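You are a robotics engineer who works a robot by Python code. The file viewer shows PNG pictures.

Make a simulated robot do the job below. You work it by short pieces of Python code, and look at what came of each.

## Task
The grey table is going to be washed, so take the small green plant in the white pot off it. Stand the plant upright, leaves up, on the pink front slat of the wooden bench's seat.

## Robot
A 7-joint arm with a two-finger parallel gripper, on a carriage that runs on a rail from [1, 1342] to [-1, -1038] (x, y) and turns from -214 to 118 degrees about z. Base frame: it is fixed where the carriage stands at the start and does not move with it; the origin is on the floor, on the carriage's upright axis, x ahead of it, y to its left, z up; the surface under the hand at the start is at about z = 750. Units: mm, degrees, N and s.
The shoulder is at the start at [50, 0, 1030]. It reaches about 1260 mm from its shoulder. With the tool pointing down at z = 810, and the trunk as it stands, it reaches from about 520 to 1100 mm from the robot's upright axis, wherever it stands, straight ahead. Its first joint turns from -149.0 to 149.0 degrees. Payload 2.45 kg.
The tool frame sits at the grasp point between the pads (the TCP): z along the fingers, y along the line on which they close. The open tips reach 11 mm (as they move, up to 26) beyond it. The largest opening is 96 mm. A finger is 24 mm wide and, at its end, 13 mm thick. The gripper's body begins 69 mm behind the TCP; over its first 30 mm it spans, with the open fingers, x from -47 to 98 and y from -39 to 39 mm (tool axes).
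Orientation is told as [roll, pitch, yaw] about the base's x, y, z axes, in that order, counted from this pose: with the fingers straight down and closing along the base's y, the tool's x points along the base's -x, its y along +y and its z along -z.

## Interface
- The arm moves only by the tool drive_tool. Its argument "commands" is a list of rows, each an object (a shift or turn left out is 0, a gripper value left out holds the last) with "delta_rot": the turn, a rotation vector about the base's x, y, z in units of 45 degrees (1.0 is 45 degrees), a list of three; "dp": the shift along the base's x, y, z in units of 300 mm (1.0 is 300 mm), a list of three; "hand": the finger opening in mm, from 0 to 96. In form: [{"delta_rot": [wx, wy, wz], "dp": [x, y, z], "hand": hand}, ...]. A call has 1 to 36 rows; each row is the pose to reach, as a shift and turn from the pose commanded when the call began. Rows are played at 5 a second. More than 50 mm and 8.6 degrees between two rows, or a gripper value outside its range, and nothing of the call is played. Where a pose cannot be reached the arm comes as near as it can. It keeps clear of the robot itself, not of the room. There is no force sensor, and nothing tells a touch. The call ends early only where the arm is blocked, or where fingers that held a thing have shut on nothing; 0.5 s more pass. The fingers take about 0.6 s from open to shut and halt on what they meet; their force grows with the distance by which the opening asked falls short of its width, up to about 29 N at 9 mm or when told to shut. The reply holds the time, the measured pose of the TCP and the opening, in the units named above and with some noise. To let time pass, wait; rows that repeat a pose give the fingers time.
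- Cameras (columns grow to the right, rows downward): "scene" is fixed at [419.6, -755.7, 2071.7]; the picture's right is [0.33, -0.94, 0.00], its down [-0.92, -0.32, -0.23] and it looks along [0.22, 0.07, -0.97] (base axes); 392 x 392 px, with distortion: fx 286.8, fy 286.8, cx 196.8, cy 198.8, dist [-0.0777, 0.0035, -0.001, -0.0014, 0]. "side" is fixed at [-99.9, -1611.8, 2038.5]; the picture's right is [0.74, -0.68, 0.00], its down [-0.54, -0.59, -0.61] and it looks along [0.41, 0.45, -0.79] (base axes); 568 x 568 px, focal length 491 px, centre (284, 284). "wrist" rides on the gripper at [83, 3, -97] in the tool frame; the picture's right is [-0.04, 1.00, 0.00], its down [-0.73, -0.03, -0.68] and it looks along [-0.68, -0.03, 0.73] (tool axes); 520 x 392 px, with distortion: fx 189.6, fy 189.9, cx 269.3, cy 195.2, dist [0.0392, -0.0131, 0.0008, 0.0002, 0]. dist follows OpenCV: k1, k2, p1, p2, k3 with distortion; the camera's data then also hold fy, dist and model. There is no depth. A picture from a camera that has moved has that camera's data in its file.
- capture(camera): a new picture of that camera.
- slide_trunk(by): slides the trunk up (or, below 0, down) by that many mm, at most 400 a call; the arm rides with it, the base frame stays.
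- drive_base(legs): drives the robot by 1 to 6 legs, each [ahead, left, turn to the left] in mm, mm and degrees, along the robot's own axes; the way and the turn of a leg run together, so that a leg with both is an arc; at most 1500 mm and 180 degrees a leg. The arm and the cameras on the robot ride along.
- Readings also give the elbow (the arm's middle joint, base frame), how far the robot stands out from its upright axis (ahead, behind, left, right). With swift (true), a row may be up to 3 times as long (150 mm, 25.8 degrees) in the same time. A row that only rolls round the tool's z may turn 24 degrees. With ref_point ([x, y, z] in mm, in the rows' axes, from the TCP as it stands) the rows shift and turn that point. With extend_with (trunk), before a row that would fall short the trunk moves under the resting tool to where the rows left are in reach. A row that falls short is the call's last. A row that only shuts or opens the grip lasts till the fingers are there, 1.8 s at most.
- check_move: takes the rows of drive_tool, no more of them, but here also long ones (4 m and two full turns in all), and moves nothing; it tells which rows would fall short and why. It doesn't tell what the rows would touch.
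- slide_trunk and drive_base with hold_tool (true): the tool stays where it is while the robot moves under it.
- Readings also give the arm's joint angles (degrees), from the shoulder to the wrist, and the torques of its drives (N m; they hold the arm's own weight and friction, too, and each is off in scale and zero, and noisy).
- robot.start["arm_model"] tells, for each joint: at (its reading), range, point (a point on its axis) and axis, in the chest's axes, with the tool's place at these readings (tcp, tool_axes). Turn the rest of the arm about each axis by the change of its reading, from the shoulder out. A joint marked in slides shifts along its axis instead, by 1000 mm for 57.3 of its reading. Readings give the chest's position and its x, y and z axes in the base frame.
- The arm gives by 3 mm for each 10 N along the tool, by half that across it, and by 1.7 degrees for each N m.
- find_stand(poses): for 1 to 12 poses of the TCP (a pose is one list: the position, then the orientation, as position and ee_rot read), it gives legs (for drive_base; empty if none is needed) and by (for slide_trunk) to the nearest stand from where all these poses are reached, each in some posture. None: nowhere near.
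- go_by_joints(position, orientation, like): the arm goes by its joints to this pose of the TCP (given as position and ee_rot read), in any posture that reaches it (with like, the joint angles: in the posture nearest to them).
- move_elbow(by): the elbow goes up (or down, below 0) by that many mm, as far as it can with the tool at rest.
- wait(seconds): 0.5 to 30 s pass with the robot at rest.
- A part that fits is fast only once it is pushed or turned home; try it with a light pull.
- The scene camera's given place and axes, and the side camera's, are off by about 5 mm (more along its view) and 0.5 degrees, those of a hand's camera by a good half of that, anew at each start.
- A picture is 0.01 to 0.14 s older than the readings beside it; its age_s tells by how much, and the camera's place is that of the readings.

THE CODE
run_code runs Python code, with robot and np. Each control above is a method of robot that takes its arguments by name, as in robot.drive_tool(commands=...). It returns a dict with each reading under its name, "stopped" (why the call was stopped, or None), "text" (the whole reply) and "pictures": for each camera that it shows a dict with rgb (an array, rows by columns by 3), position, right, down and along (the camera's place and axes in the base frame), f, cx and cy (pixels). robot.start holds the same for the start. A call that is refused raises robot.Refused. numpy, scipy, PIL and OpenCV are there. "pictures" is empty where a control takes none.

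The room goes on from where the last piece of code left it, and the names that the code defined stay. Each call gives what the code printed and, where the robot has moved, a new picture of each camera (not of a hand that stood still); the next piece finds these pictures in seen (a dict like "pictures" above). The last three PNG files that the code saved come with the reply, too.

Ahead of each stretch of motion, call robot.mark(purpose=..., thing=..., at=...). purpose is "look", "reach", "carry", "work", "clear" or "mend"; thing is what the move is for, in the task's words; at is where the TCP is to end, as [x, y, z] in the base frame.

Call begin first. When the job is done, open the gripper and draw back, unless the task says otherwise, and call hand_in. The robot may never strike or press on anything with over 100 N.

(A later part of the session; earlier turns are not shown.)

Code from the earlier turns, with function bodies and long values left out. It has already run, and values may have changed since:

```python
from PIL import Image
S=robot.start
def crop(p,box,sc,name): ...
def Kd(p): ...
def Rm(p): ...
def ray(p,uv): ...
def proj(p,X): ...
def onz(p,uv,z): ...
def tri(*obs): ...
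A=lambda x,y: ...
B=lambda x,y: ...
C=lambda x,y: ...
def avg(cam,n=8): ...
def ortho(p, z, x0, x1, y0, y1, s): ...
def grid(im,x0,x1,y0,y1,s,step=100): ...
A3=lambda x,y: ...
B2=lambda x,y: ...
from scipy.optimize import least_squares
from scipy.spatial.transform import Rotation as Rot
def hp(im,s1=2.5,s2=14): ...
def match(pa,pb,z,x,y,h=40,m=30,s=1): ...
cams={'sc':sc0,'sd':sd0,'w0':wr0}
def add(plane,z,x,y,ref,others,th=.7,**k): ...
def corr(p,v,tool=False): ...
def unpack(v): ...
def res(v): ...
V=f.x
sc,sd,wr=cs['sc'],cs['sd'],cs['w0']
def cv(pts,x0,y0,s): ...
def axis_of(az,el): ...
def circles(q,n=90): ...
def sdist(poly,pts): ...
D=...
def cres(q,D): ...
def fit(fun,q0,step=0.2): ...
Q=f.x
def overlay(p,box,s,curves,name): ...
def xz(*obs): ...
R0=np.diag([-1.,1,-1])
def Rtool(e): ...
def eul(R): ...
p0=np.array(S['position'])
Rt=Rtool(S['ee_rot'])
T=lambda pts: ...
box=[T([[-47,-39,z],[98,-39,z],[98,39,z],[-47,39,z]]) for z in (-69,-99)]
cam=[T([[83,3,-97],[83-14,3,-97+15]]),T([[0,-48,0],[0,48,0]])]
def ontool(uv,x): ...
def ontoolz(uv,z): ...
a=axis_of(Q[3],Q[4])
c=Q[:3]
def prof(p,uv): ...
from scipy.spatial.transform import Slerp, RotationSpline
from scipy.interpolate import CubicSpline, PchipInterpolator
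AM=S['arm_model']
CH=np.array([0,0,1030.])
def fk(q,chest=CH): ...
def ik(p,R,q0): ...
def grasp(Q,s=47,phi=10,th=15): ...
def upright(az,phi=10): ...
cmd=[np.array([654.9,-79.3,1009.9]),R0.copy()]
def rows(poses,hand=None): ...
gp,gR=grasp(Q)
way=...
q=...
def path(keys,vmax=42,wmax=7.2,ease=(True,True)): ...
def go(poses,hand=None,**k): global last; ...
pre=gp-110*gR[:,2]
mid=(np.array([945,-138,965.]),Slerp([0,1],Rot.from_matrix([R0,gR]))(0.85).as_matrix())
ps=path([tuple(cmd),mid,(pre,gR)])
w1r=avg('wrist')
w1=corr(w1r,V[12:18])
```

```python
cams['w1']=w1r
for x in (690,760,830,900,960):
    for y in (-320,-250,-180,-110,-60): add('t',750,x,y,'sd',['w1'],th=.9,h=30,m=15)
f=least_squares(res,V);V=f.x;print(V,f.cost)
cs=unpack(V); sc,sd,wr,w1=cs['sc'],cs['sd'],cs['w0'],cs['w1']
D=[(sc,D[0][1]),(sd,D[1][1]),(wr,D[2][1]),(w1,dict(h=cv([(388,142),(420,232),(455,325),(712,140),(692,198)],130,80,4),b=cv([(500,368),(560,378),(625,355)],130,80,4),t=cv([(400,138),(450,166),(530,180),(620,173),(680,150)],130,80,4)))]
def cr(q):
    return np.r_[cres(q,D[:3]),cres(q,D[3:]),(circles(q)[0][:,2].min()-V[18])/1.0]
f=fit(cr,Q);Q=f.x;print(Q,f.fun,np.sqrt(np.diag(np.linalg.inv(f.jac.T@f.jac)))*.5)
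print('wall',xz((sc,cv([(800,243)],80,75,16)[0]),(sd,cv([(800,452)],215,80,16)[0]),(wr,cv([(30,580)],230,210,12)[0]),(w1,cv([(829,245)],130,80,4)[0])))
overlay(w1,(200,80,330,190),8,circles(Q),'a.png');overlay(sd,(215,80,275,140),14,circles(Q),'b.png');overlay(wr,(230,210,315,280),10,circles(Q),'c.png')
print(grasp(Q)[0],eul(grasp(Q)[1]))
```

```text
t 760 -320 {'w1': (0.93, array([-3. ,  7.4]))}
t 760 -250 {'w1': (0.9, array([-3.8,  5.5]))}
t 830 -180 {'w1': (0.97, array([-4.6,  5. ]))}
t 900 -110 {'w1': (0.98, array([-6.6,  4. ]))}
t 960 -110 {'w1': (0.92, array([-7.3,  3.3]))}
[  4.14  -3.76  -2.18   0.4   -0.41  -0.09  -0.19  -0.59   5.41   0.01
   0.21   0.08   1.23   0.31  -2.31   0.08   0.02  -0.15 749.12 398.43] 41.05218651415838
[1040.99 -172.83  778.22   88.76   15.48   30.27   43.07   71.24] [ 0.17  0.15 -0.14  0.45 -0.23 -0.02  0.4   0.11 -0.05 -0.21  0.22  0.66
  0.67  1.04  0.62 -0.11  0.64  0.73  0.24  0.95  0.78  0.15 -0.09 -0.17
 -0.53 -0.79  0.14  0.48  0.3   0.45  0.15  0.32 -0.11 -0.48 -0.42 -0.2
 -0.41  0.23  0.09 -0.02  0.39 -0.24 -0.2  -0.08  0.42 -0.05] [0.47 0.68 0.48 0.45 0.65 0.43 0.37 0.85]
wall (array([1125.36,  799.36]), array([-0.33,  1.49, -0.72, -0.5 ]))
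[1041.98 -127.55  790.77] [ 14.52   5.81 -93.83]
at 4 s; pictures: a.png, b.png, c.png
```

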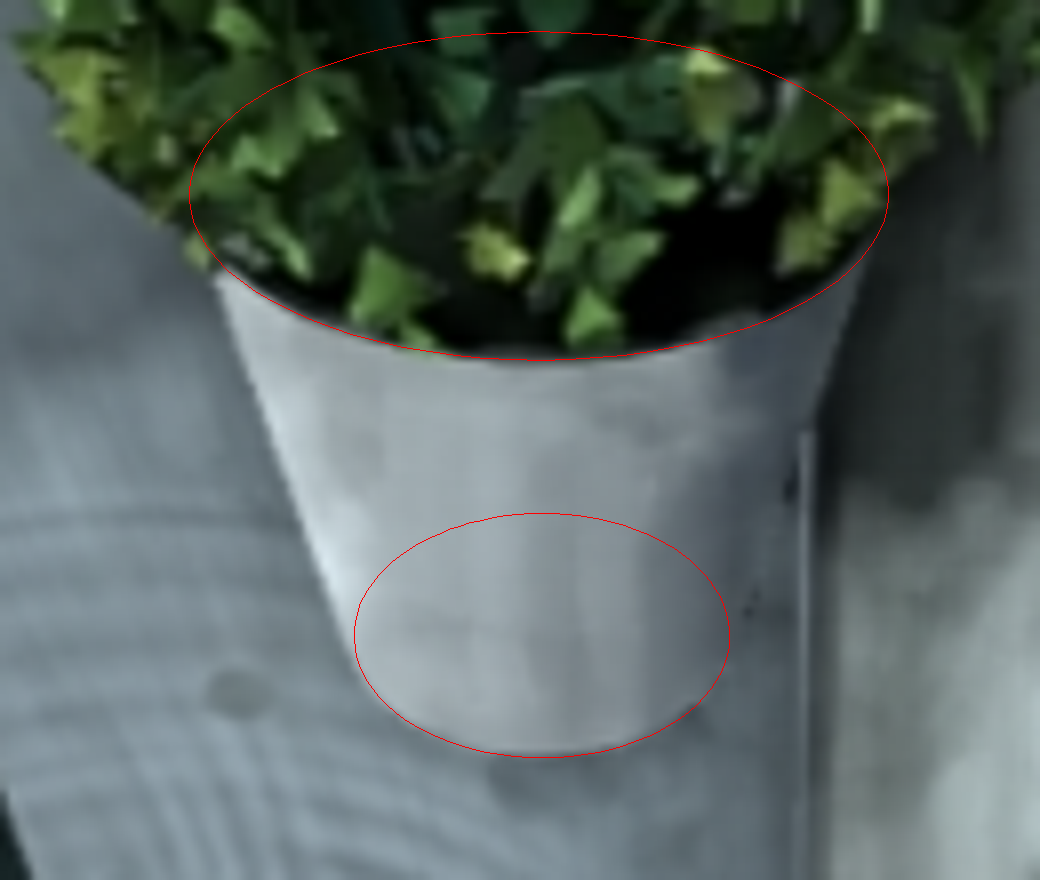

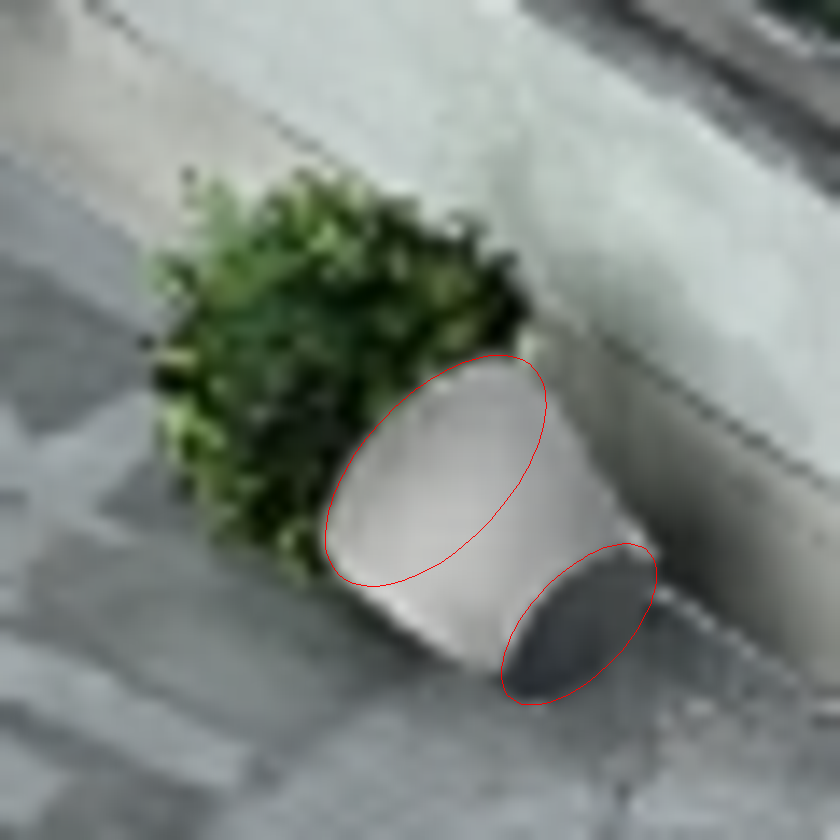

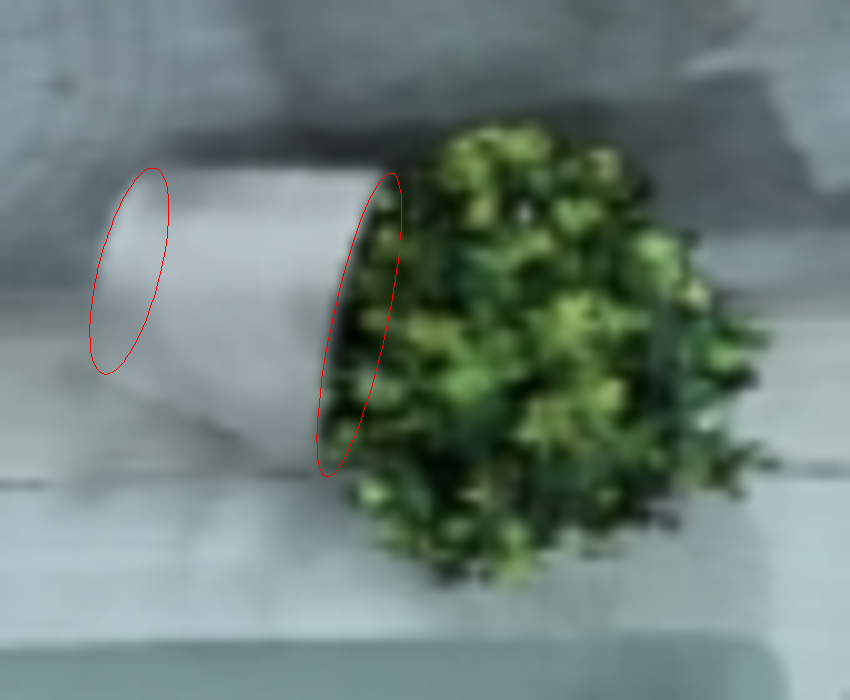

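```python
gp,gR=grasp(Q,s=46)
ps=path([tuple(cmd),(gp-60*gR[:,2],gR),(gp,gR)],vmax=24)
robot.mark(purpose='reach',thing='small green plant in the white pot',at=[float(v) for v in gp])
r=go(ps,96)
w2=corr(avg('wrist',4),V[12:18])
overlay(w2,(110,40,430,310),3,circles(Q),'a.png')
```

```text
time: 5.4
position: [1042.0, -128.6, 791.6]
ee_rot: [14.8, 5.8, -93.8]
finger_gap: 96.1
joint angles: [8.9, 88.1, 12.2, 15.8, 7.2, -74.0, 84.5]
joint torques: [-1.19, 32.37, -1.44, -1.08, 0.15, 0.48, -0.02]
elbow: [886.2, -130.6, 1003.2]
joints allow a turn about the tool's z of: [80.0, -250.0]
trunk travel left (down, up): [-535.0, 175.0]
robot x, y, heading: [0.7, -5.5, 0.0]
stands out: [1104.0, 267.0, 1552.0, 1248.0]
chest position: [-0.2, 0.4, 1029.9]
chest axes: [[1.0, 0.0, 0.0], [0.0, 1.0, 0.0], [0.0, 0.0, 1.0]]
aim [1041.95 -128.51  790.5 ] [ 14.52   5.81 -93.83] stopped None
at 5 s; pictures: scene, wrist, side, a.png
```

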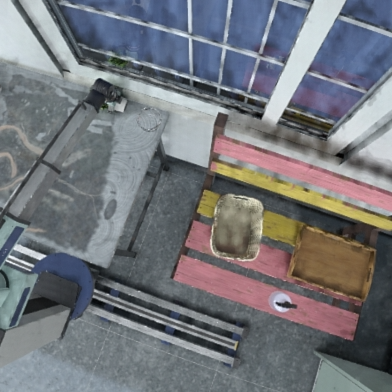

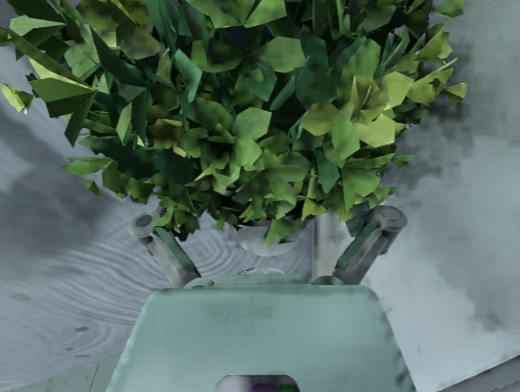

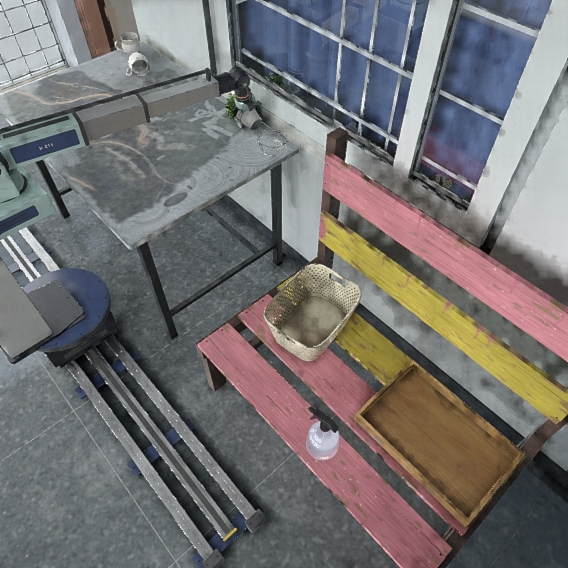

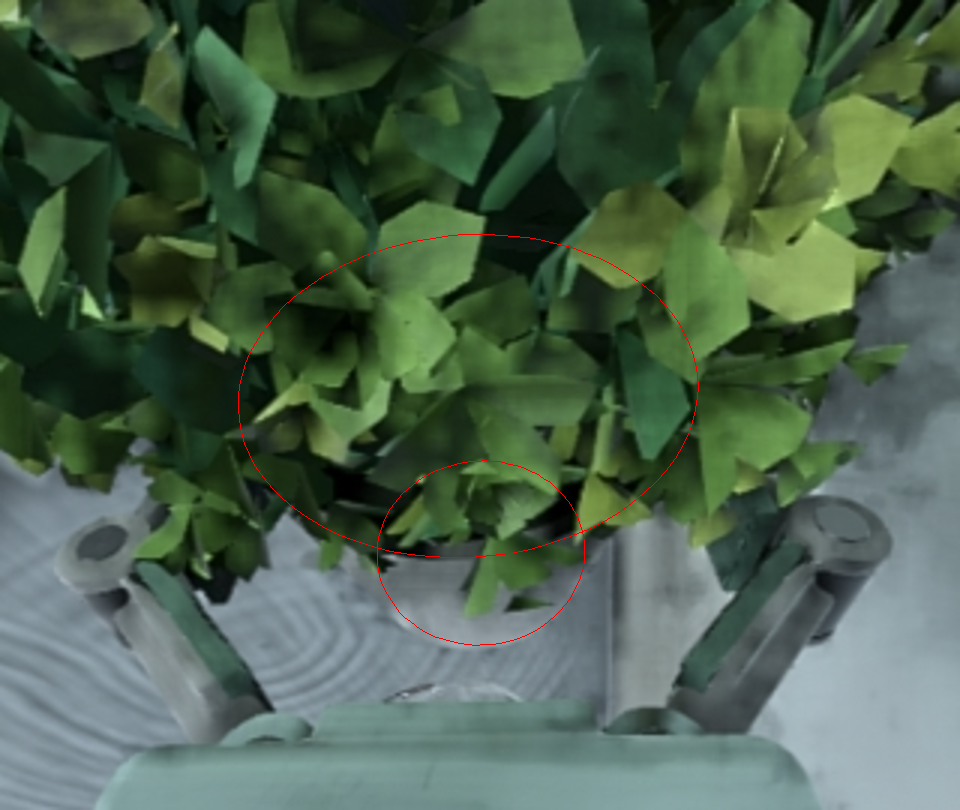

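```python
r=go([tuple(cmd)],0); tq0=np.array(r['joint torques'])
w3=corr(avg('wrist',4),V[12:18]); sd3=corr(avg('side',4),V[6:12])
overlay(w3,(110,40,430,310),3,circles(Q),'a.png');overlay(sd3,(210,70,280,140),12,circles(Q),'b.png')
```

```text
time: 6.5
position: [1041.8, -128.3, 791.8]
ee_rot: [15.0, 5.8, -93.7]
finger_gap: 79.5
joint angles: [8.9, 88.1, 12.2, 15.7, 7.2, -73.9, 84.5]
joint torques: [-0.54, 29.95, -1.94, -1.47, 0.06, 0.13, -0.03]
elbow: [889.5, -132.2, 1003.2]
joints allow a turn about the tool's z of: [80.0, -250.0]
trunk travel left (down, up): [-535.0, 175.0]
robot x, y, heading: [0.7, -5.5, 0.0]
stands out: [1097.0, 267.0, 1552.0, 1248.0]
chest position: [-0.4, 0.4, 1029.9]
chest axes: [[1.0, 0.0, 0.0002], [0.0, 1.0, 0.0], [-0.0002, 0.0, 1.0]]
aim [1041.95 -128.51  790.5 ] [ 14.52   5.81 -93.83] stopped None
at 7 s; pictures: scene, wrist, side, a.png, b.png
```

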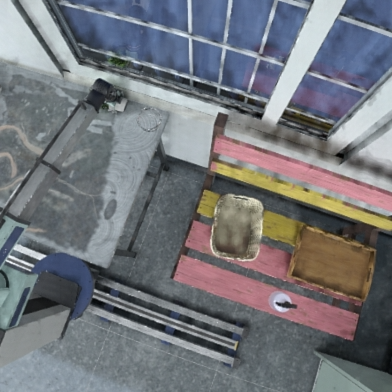

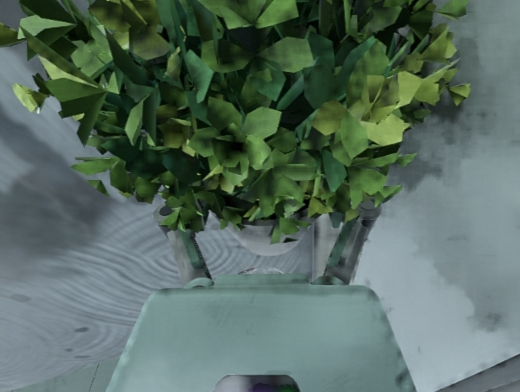

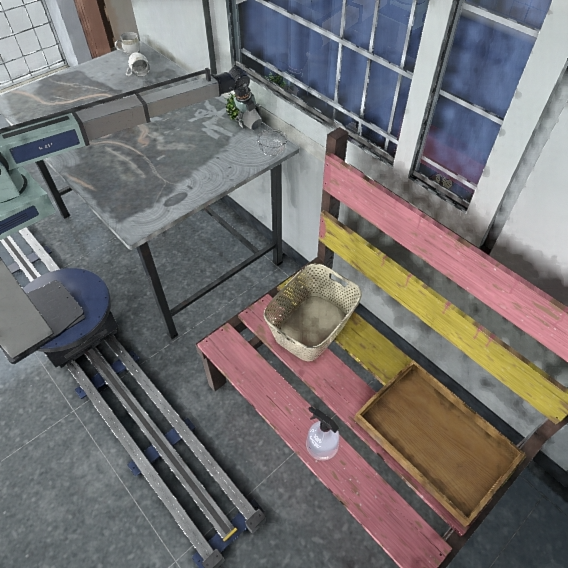

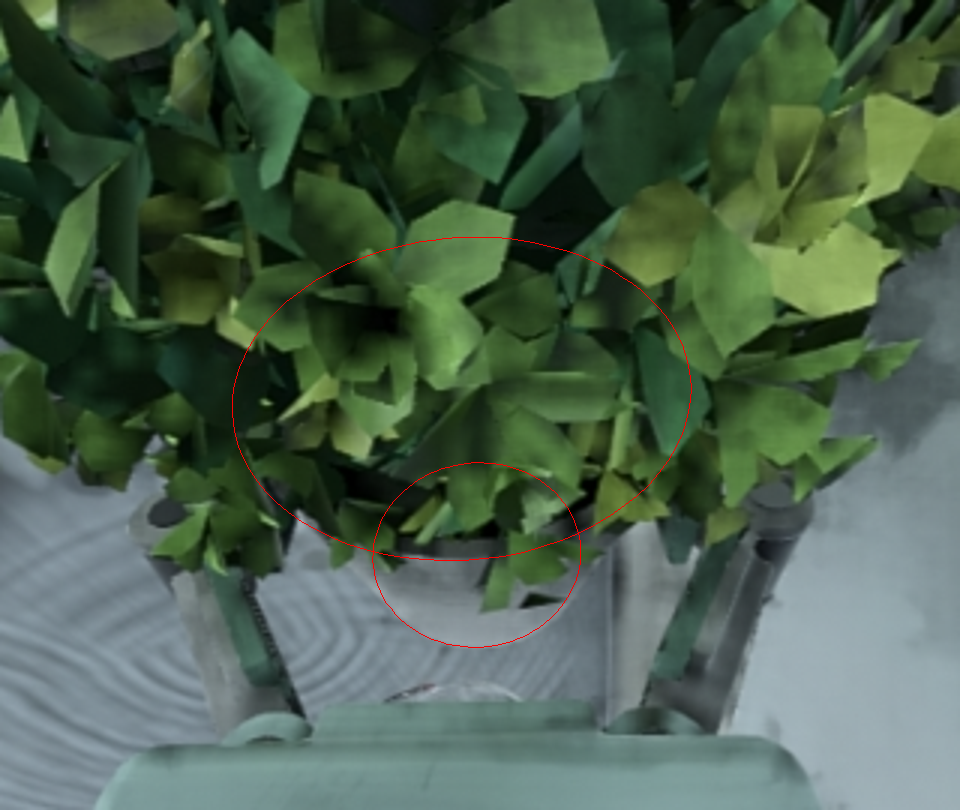

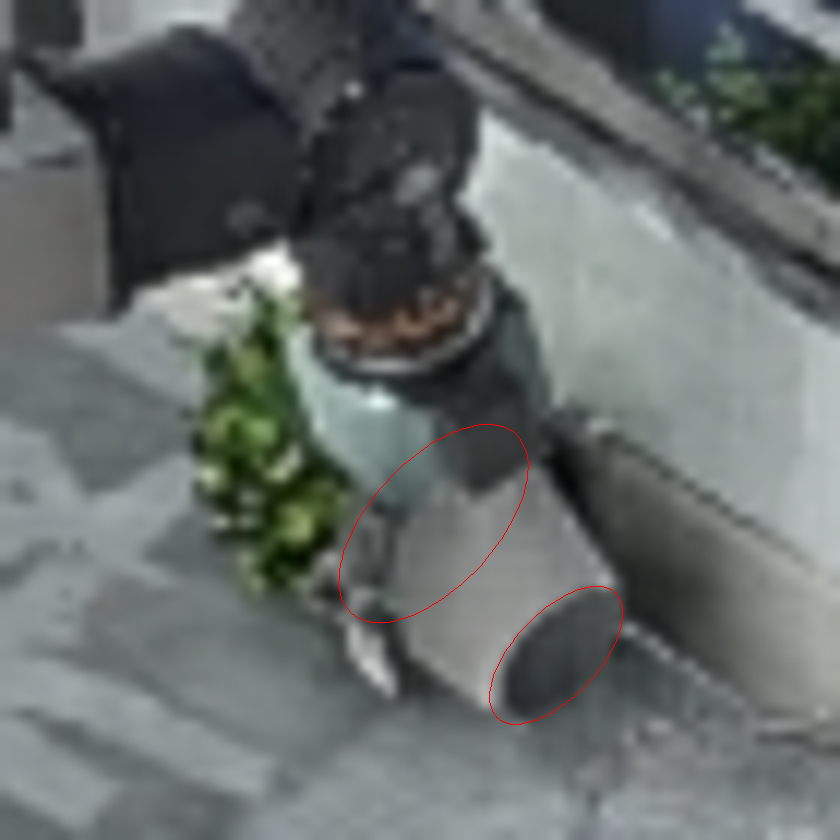

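```python
gpm,gRm=np.array(last['position']),Rtool(last['ee_rot'])
cT=gRm.T@(Q[:3]-gpm); aT=gRm.T@axis_of(Q[3],Q[4]); print(cT,aT)
Ru=upright(55); sl=Slerp([0,1],Rot.from_matrix([gR,Ru]))
ps=path([tuple(cmd),(gp+[-18,-4,70],gR),(np.array([940,-165,920.]),sl(.4).as_matrix()),(np.array([790,-250,930.]),Ru)],vmax=36,wmax=6.8)
q=last['joint angles']
for p,R in ps:
    q=ik(p,R,q);print(p,q,fk(q)[2][5])
robot.mark(purpose='carry',thing='small green plant in the white pot',at=[375.,-850.,445.])
r=go(ps)
def held(r,cT,aT):
    p,R=np.array(r['position']),Rtool(r['ee_rot']);a=R@aT
    return np.r_[p+R@cT,np.degrees(np.arctan2(a[1],a[0])),np.degrees(np.arcsin(a[2])),Q[5:]]
w4=corr(avg('wrist',4),V[12:18]); sd4=corr(avg('side',4),V[6:12]); sc4=corr(avg('scene',4),V[:6])
Qh=held(r,cT,aT);print(Qh)
def around(p,X,h,s,curves,name):
    u,v=proj(p,X)[0].round().astype(int);overlay(p,(u-h,v-h,u+h,v+h),s,curves,name)
overlay(w4,(110,40,430,310),3,circles(Qh),'a.png');around(sd4,cmd[0],45,10,circles(Qh),'b.png');around(sc4,cmd[0],40,11,circles(Qh),'c.png')
```

```text
[-45.64  -0.33   9.24] [ 0.98  0.   -0.17]
[1040.14 -128.71  802.22] [  8.9   88.84  12.17  15.67   7.13 -74.9   84.66] [ 984.55 -146.27 1010.82]
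[1035.63 -129.58  825.48] [  8.99  90.25  12.04  15.54   7.11 -76.31  84.74] [ 980.03 -147.14 1034.09]
[1024.7  -132.33  859.14] [  9.26  92.32  11.77  15.27   7.12 -78.4   84.73] [ 969.1  -149.89 1067.74]
[1004.39 -138.72  885.5 ] [ 10.81  93.85  11.24  14.74  11.57 -79.93  84.61] [ 945.45 -170.98 1091.41]
[ 987.41 -145.09  899.67] [ 12.82  94.43  10.8   14.3   18.15 -80.65  84.67] [ 923.13 -198.73 1099.44]
[ 971.8  -151.35  909.24] [ 14.82  94.56  10.39  13.89  24.72 -81.14  84.79] [ 901.81 -225.4  1100.38]
[ 955.85 -158.06  916.13] [ 16.85  94.37   9.98  13.48  31.28 -81.55  84.89] [ 879.86 -251.27 1096.29]
[ 937.69 -166.04  920.32] [ 18.97  93.85   9.53  13.03  37.83 -81.94  84.86] [ 855.52 -276.89 1087.28]
[ 917.4  -175.64  922.89] [ 21.22  93.06   9.04  12.54  44.37 -82.45  84.72] [ 828.94 -302.37 1074.64]
[ 896.54 -186.33  925.09] [ 23.51  92.08   8.57  12.07  50.86 -83.13  84.59] [ 801.76 -326.97 1059.81]
[ 875.08 -198.05  926.91] [ 25.83  90.93   8.12  11.62  57.26 -83.99  84.51] [ 774.04 -350.45 1043.02]
[ 853.01 -210.78  928.33] [ 28.17  89.6    7.68  11.18  63.57 -85.03  84.52] [ 745.86 -372.6  1024.5 ]
[ 830.34 -224.46  929.32] [ 30.51  88.12   7.27  10.77  69.76 -86.25  84.68] [ 717.3  -393.24 1004.51]
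[ 810.4  -236.91  929.83] [ 32.52  86.73   6.93  10.43  74.97 -87.42  84.96] [ 692.57 -409.63  986.41]
[ 796.85 -245.57  929.98] [ 33.85  85.75   6.72  10.22  78.39 -88.26  85.23] [ 675.98 -419.85  973.94]
[ 790. -250.  930.] [ 34.52  85.24   6.62  10.12  80.08 -88.7   85.4 ] [ 667.66 -424.74  967.61]
time: 10.2
position: [789.3, -250.2, 931.5]
ee_rot: [-0.4, 79.9, -125.2]
finger_gap: 79.5
joint angles: [34.5, 85.3, 6.8, 10.0, 79.9, -88.9, 85.5]
joint torques: [-0.5, 27.3, -3.43, -2.35, 1.53, -0.16, 0.01]
elbow: [584.4, -368.6, 978.8]
joints allow a turn about the tool's z of: [80.0, -250.0]
trunk travel left (down, up): [-535.0, 175.0]
robot x, y, heading: [0.7, -5.5, 0.0]
stands out: [844.0, 267.0, 1552.0, 1248.0]
chest position: [-0.1, 0.4, 1029.9]
chest axes: [[1.0, 0.0, -0.0001], [0.0, 1.0, 0.0], [0.0001, 0.0, 1.0]]
aim [ 790. -250.  930.] [  -0.   80. -125.] stopped None
[ 789.61 -249.08  884.95  -10.72   89.7    30.27   43.07   71.24]
at 10 s; pictures: scene, wrist, side, a.png, b.png, c.png
```

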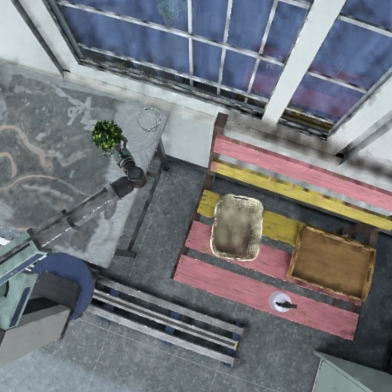

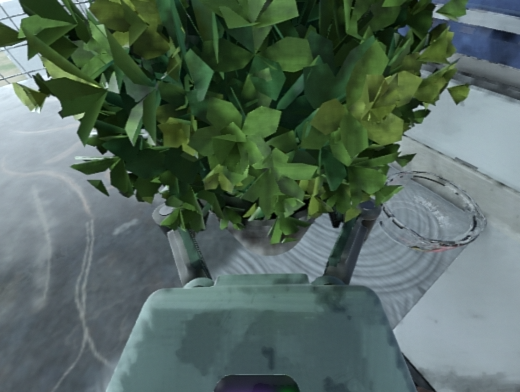

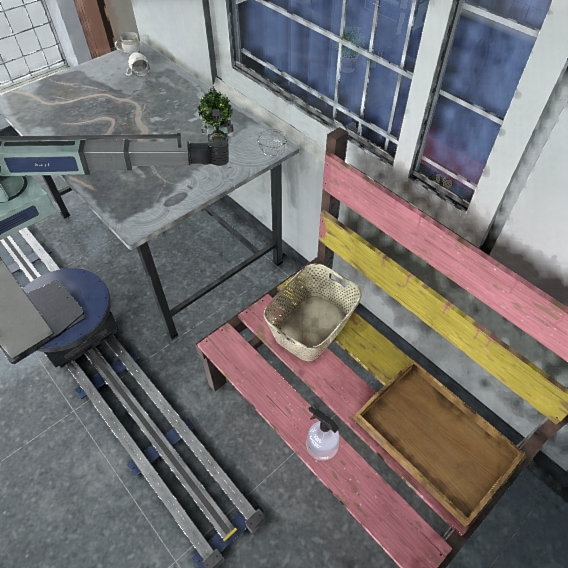

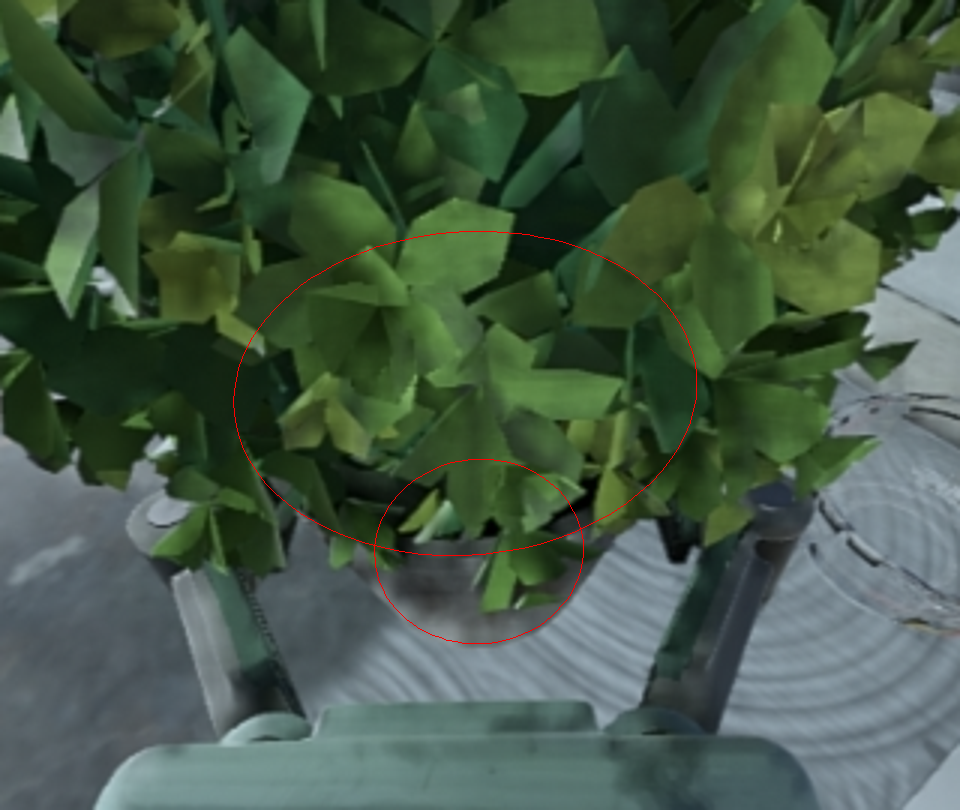

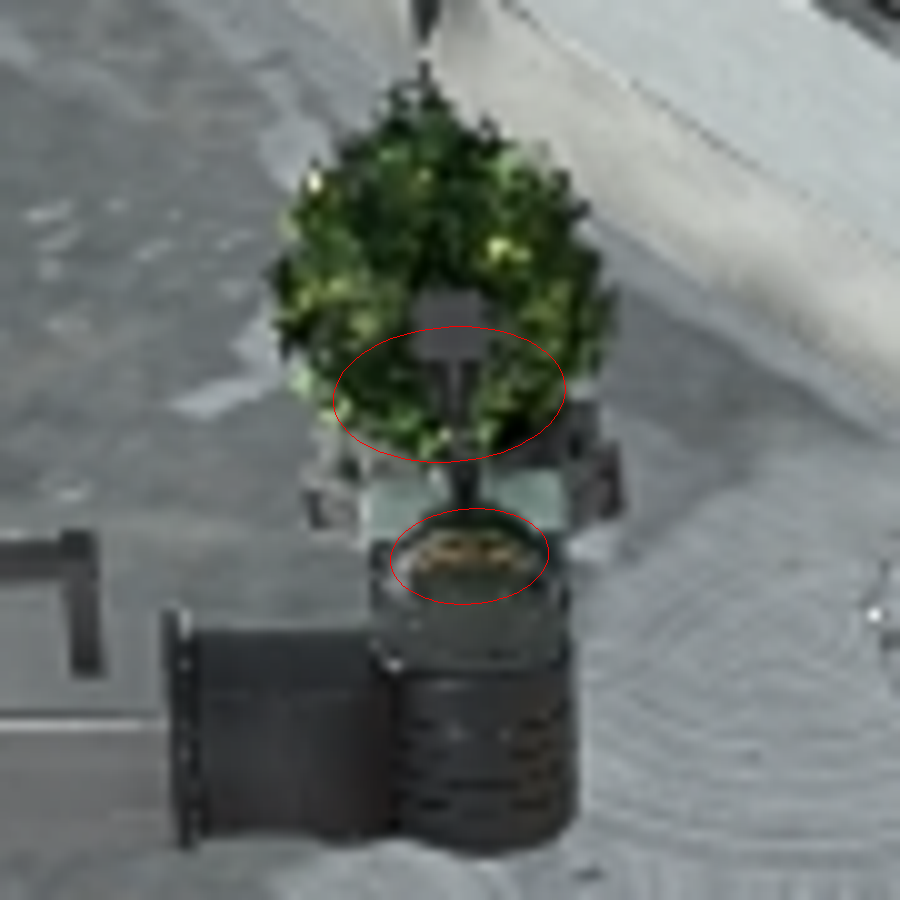

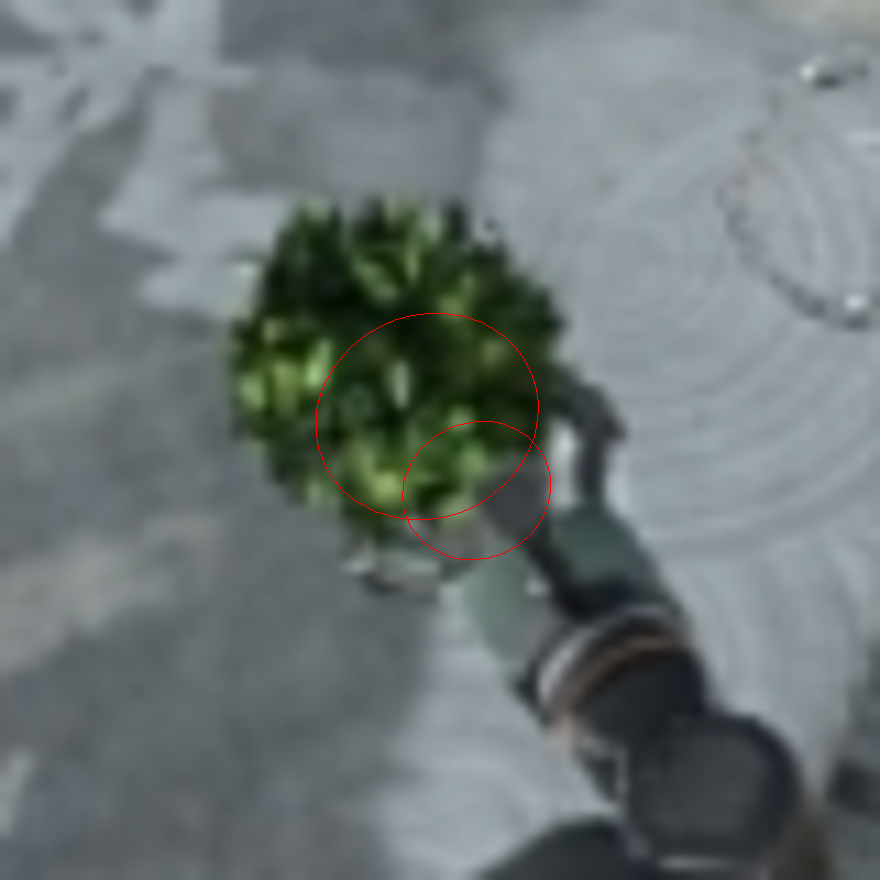

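```python
a_=(220,620,-1320,-620,1.5)
Image.fromarray(np.vstack([grid(ortho(p,V[19],*a_),*a_,step=50) for p in (sc,sd)])).save('a.png')
Rp=upright(0); place=np.array([376,-850,V[19]])-Rp@cT; print(place)
keys=[tuple(cmd),(np.array([625,-540,895.]),upright(29)),(np.array([440,-765,755.]),upright(7)),(place+[4,6,140],Rp),(place+[0,0,35],Rp)]
ps=path(keys,vmax=44)
q=last['joint angles']
def dtab(X): return np.linalg.norm(X-np.clip(X,[275,-392,0],[1100,1200,750]),axis=-1)
for p,R in ps:
    q=ik(p,R,q);pts=fk(q)[2];line=np.linspace(pts[1],pts[5],60)
    print(p,q,round(dtab(line).min()),round(float(dtab(p+R@cT))))
print(len(ps),robot.check_move(commands=rows(ps+[(place,Rp),(place-100*Rp[:,2],Rp),(place+[-130,0,110],Rp)]))['text'])
```

```text
[ 374.82 -850.33  444.98]
[ 783.87 -262.83  929.92] [ 35.59  85.23   6.72   9.92  80.08 -88.66  85.39] 221 133
[ 771.38 -288.39  929.31] [ 37.73  85.16   6.63   9.83  80.09 -88.56  85.34] 224 133
[ 752.11 -326.41  927.3 ] [ 40.93  84.98   6.54   9.74  80.1  -88.4   85.19] 225 131
[ 732.18 -364.01  924.08] [ 44.1   84.73   6.51   9.71  80.12 -88.22  84.96] 226 128
[ 711.58 -401.14  919.76] [ 47.23  84.39   6.51   9.71  80.15 -87.99  84.66] 226 123
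[ 690.31 -437.75  914.47] [ 50.32  84.     6.56   9.76  80.18 -87.72  84.31] 224 126
[ 668.33 -473.81  908.33] [ 53.35  83.55   6.66   9.86  80.23 -87.4   83.91] 223 138
[ 645.62 -509.29  901.49] [ 56.32  83.07   6.79   9.99  80.28 -87.03  83.48] 220 157
[ 622.14 -544.14  894.06] [ 59.23  82.55   6.95  10.15  80.35 -86.6   83.03] 218 180
[ 597.61 -577.63  884.23] [ 62.06  81.87   7.14  10.34  80.44 -86.12  82.42] 214 205
[ 572.39 -609.55  871.36] [ 64.79  80.99   7.35  10.55  80.56 -85.59  81.61] 209 229
[ 546.96 -640.14  855.93] [ 67.41  79.94   7.61  10.81  80.71 -85.01  80.65] 206 254
[ 521.69 -669.59  838.18] [ 69.9   78.77   7.91  11.11  80.89 -84.39  79.56] 203 280
[ 496.94 -697.97  818.12] [ 72.24  77.48   8.26  11.46  81.12 -83.71  78.35] 201 306
[ 473.15 -725.3   795.59] [ 74.4   76.09   8.67  11.87  81.39 -82.99  77.04] 200 333
[ 450.97 -751.44  770.2 ] [ 76.36  74.57   9.14  12.34  81.72 -82.22  75.61] 199 359
[ 431.43 -775.92  741.26] [ 78.03  72.89   9.68  12.88  82.11 -81.43  74.01] 198 383
[ 414.35 -797.8   708.87] [ 79.44  71.07  10.25  13.45  82.58 -80.58  72.26] 196 405
[ 399.52 -816.95  673.75] [ 80.62  69.14  10.85  14.05  83.1  -79.78  70.39] 193 425
[ 387.52 -832.62  635.96] [ 81.54  67.12  11.48  14.68  83.64 -79.13  68.4 ] 190 440
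[ 379.77 -842.99  595.38] [ 82.14  64.99  12.12  15.32  84.11 -78.76  66.26] 186 451
[ 376.89 -847.21  553.02] [ 82.37  62.8   12.75  15.95  84.46 -78.71  64.02] 180 455
[ 375.38 -849.49  516.54] [ 82.49  60.95  13.3   16.5   84.78 -78.64  62.14] 177 457
[ 374.89 -850.23  492.18] [ 82.53  59.74  13.66  16.86  85.   -78.57  60.9 ] 175 458
[ 374.82 -850.33  479.98] [ 82.53  59.14  13.84  17.04  85.12 -78.52  60.29] 174 458
25 every row is in reach
at 10 s; pictures: scene, wrist, side, a.png
```

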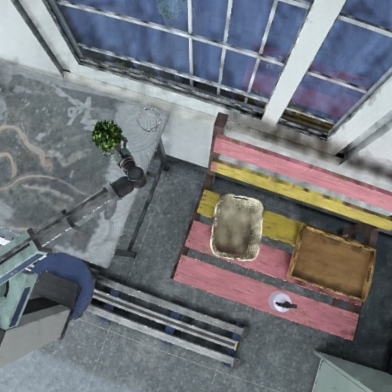

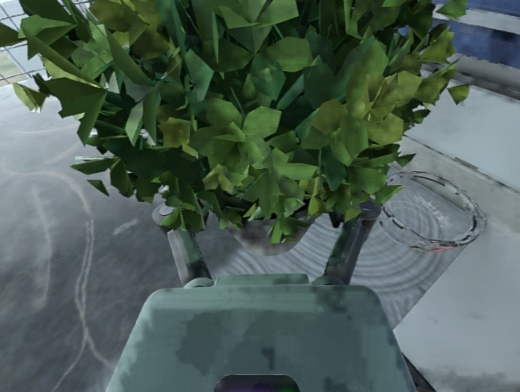

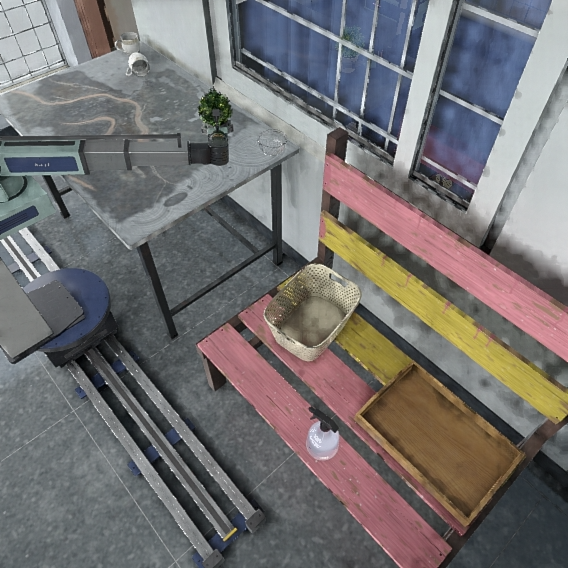

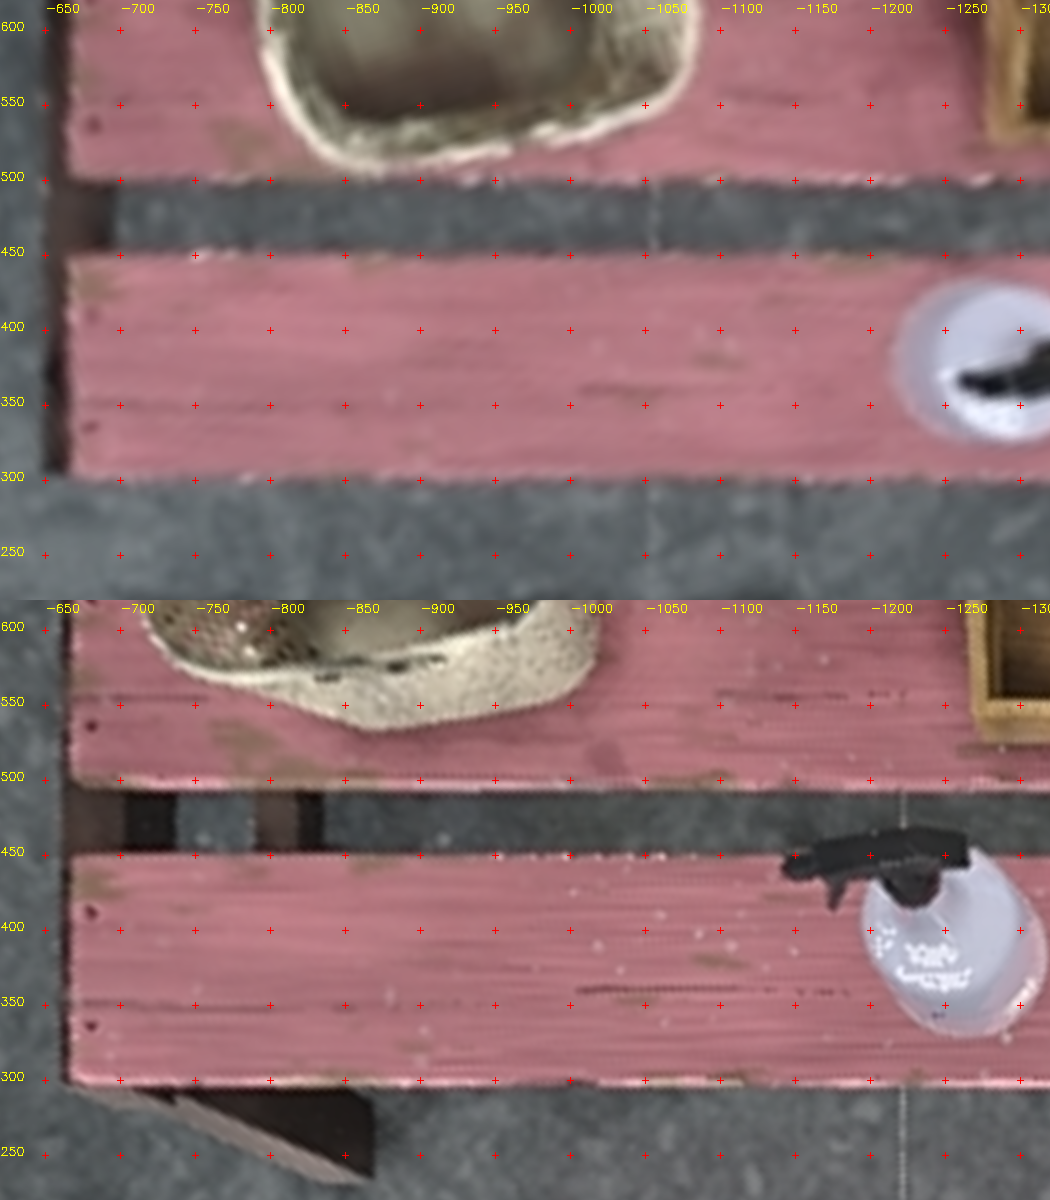

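```python
keys[-1]=(place+[0,0,22],Rp)
ps=path(keys,vmax=44)
robot.mark(purpose='carry',thing='small green plant in the white pot',at=[float(v) for v in place])
r=go(ps); r5=r
w5r=avg('wrist',6); w5=corr(w5r,V[12:18]); sd5=corr(avg('side',6),V[6:12]); sc5=corr(avg('scene',6),V[:6])
Qh=held(r,cT,aT);print(Qh)
slat=[np.array([[x,y,V[19]] for y in np.linspace(-668,-1050,30)]+[[x2,y,V[19]] for y in np.linspace(-1050,-668,30)]) for x,x2 in ((302,450),(498,660))]
overlay(w5,(0,0,520,392),2,list(circles(Qh))+slat,'a.png');around(sd5,cmd[0],55,9,circles(Qh),'b.png');around(sc5,cmd[0],45,10,circles(Qh),'c.png')
```

```text
time: 15.6
position: [374.8, -848.8, 466.8]
ee_rot: [-0.4, 79.9, 179.5]
finger_gap: 79.5
joint angles: [82.5, 58.5, 14.3, 16.9, 85.1, -78.5, 59.8]
joint torques: [-0.38, 31.88, -20.83, -16.76, 1.33, -0.76, 0.04]
elbow: [153.3, -765.7, 555.9]
joints allow a turn about the tool's z of: [110.0, -230.0]
trunk travel left (down, up): [-535.0, 175.0]
robot x, y, heading: [0.7, -5.5, 0.0]
stands out: [394.0, 267.0, 1552.0, 1248.0]
chest position: [-0.2, 0.3, 1029.9]
chest axes: [[1.0, 0.0, 0.0], [0.0, 1.0, 0.0001], [0.0, -0.0001, 1.0]]
aim [ 374.82 -850.33  466.98] [   0.   80. -180.] stopped None
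[ 375.9  -848.41  420.25  -66.02   89.7    30.27   43.07   71.24]
at 16 s; pictures: scene, wrist, side, a.png, b.png, c.png
```

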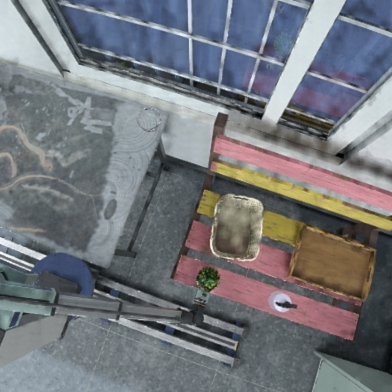

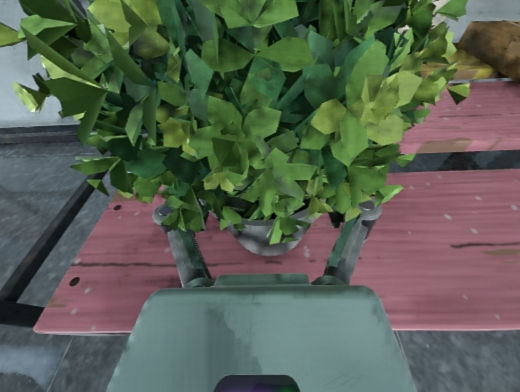

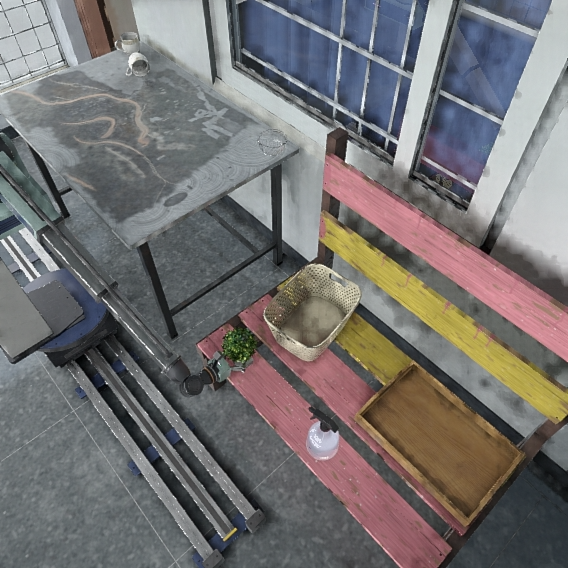

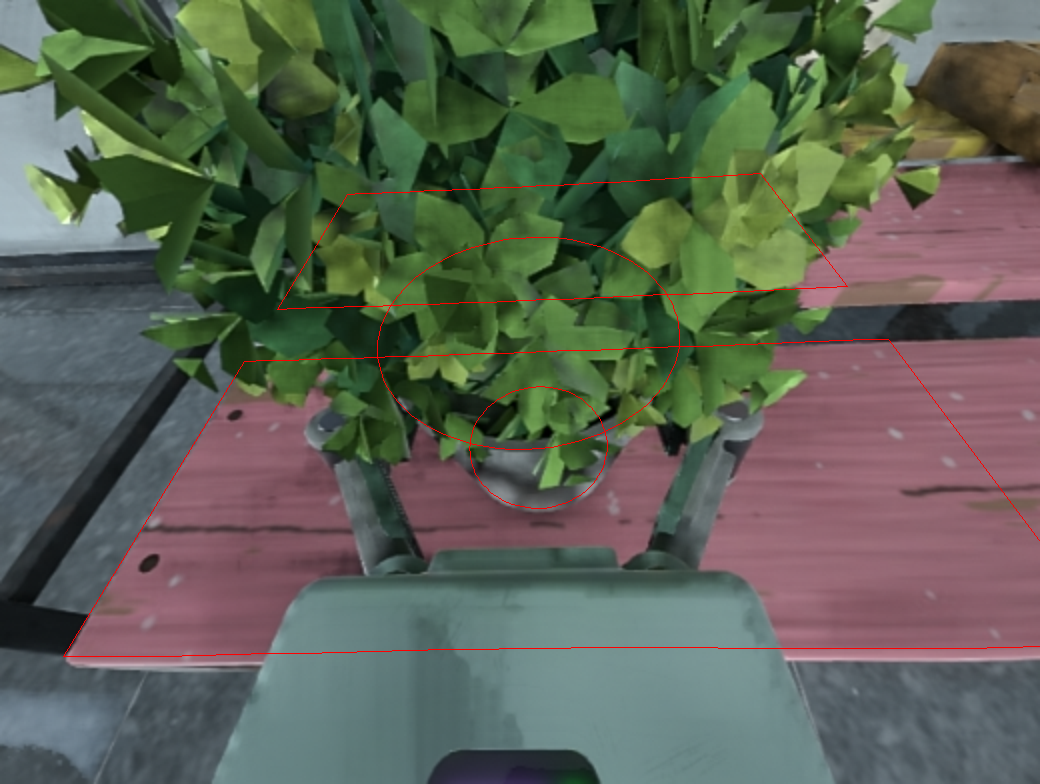

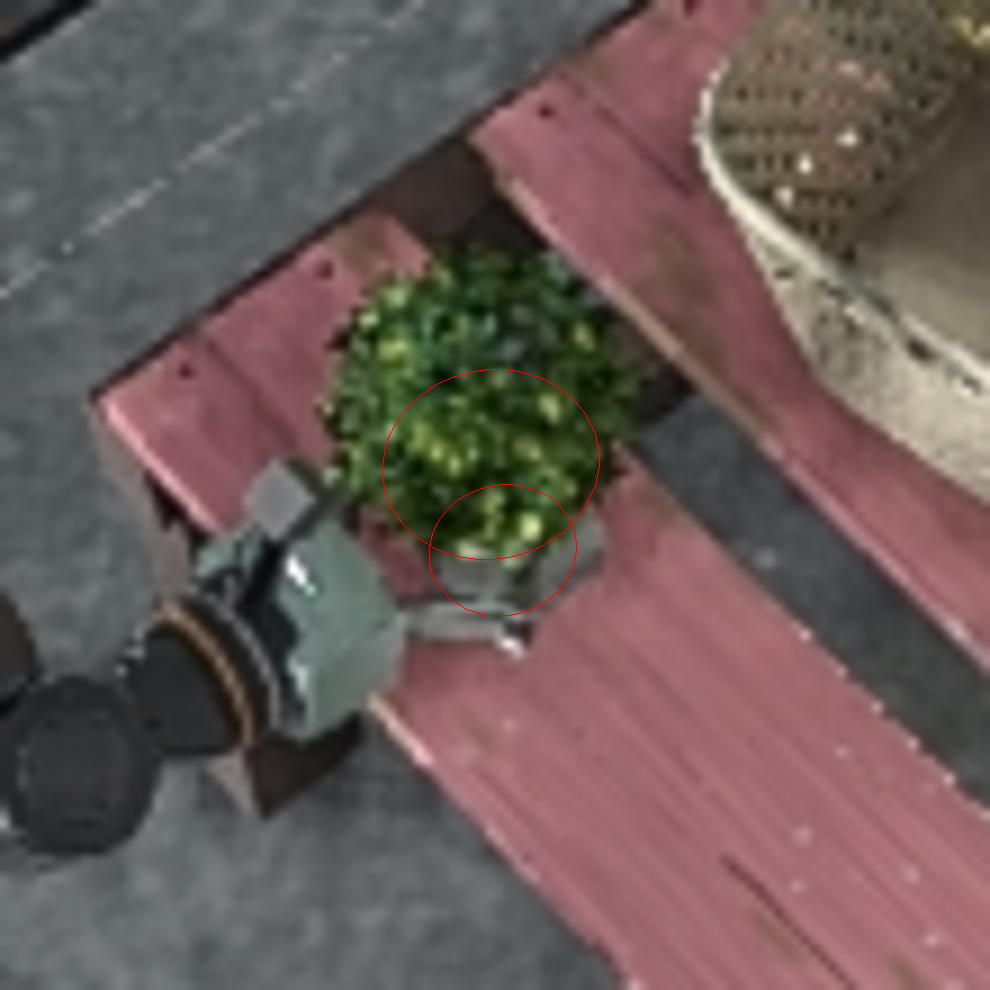

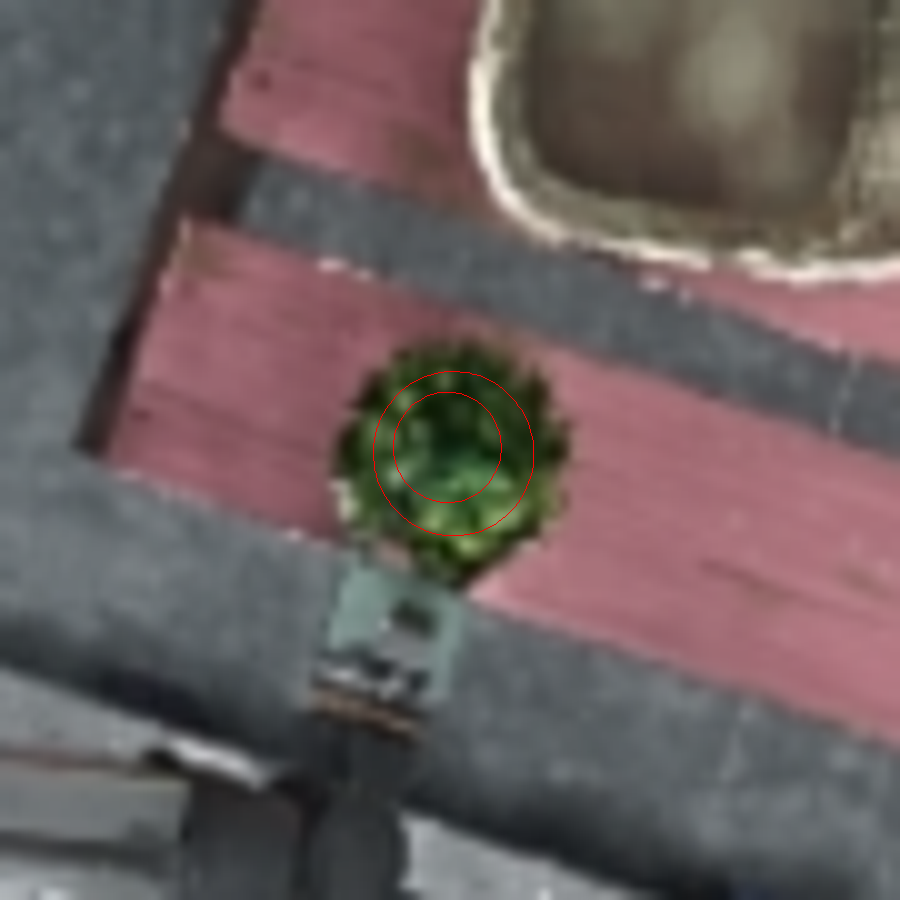

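```python
for w,o in [((235,415),(92,912)),((149,563),(91,1025)),((900,491),(577,991)),((895,433),(598,945)),((957,397),(661,915)),((949,462),(620,970)),((1028,414),(698,933))]:
    X=np.array([620-(o[1]-600)/1.5,-620-o[0]/1.5,V[19]])
    print(X,onz(w5,B2(*w),V[19]),tri((w5,B2(*w)),(sd,proj(sd,X)[0])))
```

```text
[ 412.   -681.33  398.43] [ 410.06 -681.54  398.43] (array([ 412.3, -679.4,  395.8]), [0.7, 0.7])
[ 336.67 -680.67  398.43] [ 334.76 -681.41  398.43] (array([ 335.9, -680.4,  397.7]), [0.9, 0.9])
[  359.33 -1004.67   398.43] [  358.9  -1006.19   398.43] (array([  358.7, -1005.2,   399.6]), [0.3, 0.3])
[  390.   -1018.67   398.43] [  387.85 -1019.98   398.43] (array([  388.6, -1019.3,   399.3]), [1.1, 1.1])
[  410.   -1060.67   398.43] [  407.88 -1060.83   398.43] (array([  409. , -1061. ,   398.5]), [1.0, 1.0])
[  373.33 -1033.33   398.43] [  372.2  -1034.78   398.43] (array([  372.4, -1033.8,   399.4]), [0.6, 0.6])
[  398.   -1085.33   398.43] [  396.67 -1086.97   398.43] (array([  396.9, -1085.9,   399.4]), [0.8, 0.8])
at 16 s; pictures: none, as the robot has not moved
```

```python
r=go([(place+[0,0,dz],Rp) for dz in (15,8,3,0.5,-1)])
print(held(r,cT,aT), np.array(r['joint torques'])-r5['joint torques'])
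```

```text
time: 16.7
position: [374.9, -850.3, 445.6]
ee_rot: [-0.3, 79.9, 179.8]
finger_gap: 79.5
joint angles: [82.5, 57.5, 14.9, 17.1, 85.3, -78.4, 58.7]
joint torques: [-0.72, 29.48, -20.29, -16.36, 1.18, -0.73, -0.07]
elbow: [151.7, -767.4, 538.6]
joints allow a turn about the tool's z of: [110.0, -230.0]
trunk travel left (down, up): [-535.0, 175.0]
robot x, y, heading: [0.7, -5.5, 0.0]
stands out: [395.0, 267.0, 1552.0, 1248.0]
chest position: [-0.2, 0.4, 1029.9]
chest axes: [[1.0, 0.0, 0.0], [0.0, 1.0, 0.0], [0.0, 0.0, 1.0]]
aim [ 374.82 -850.33  443.98] [  0.  80. 180.] stopped None
[ 376.   -849.92  399.05  -64.37   89.71   30.27   43.07   71.24] [-0.34 -2.4   0.54  0.4  -0.15  0.03 -0.11]
at 17 s; pictures: scene, wrist, side
```

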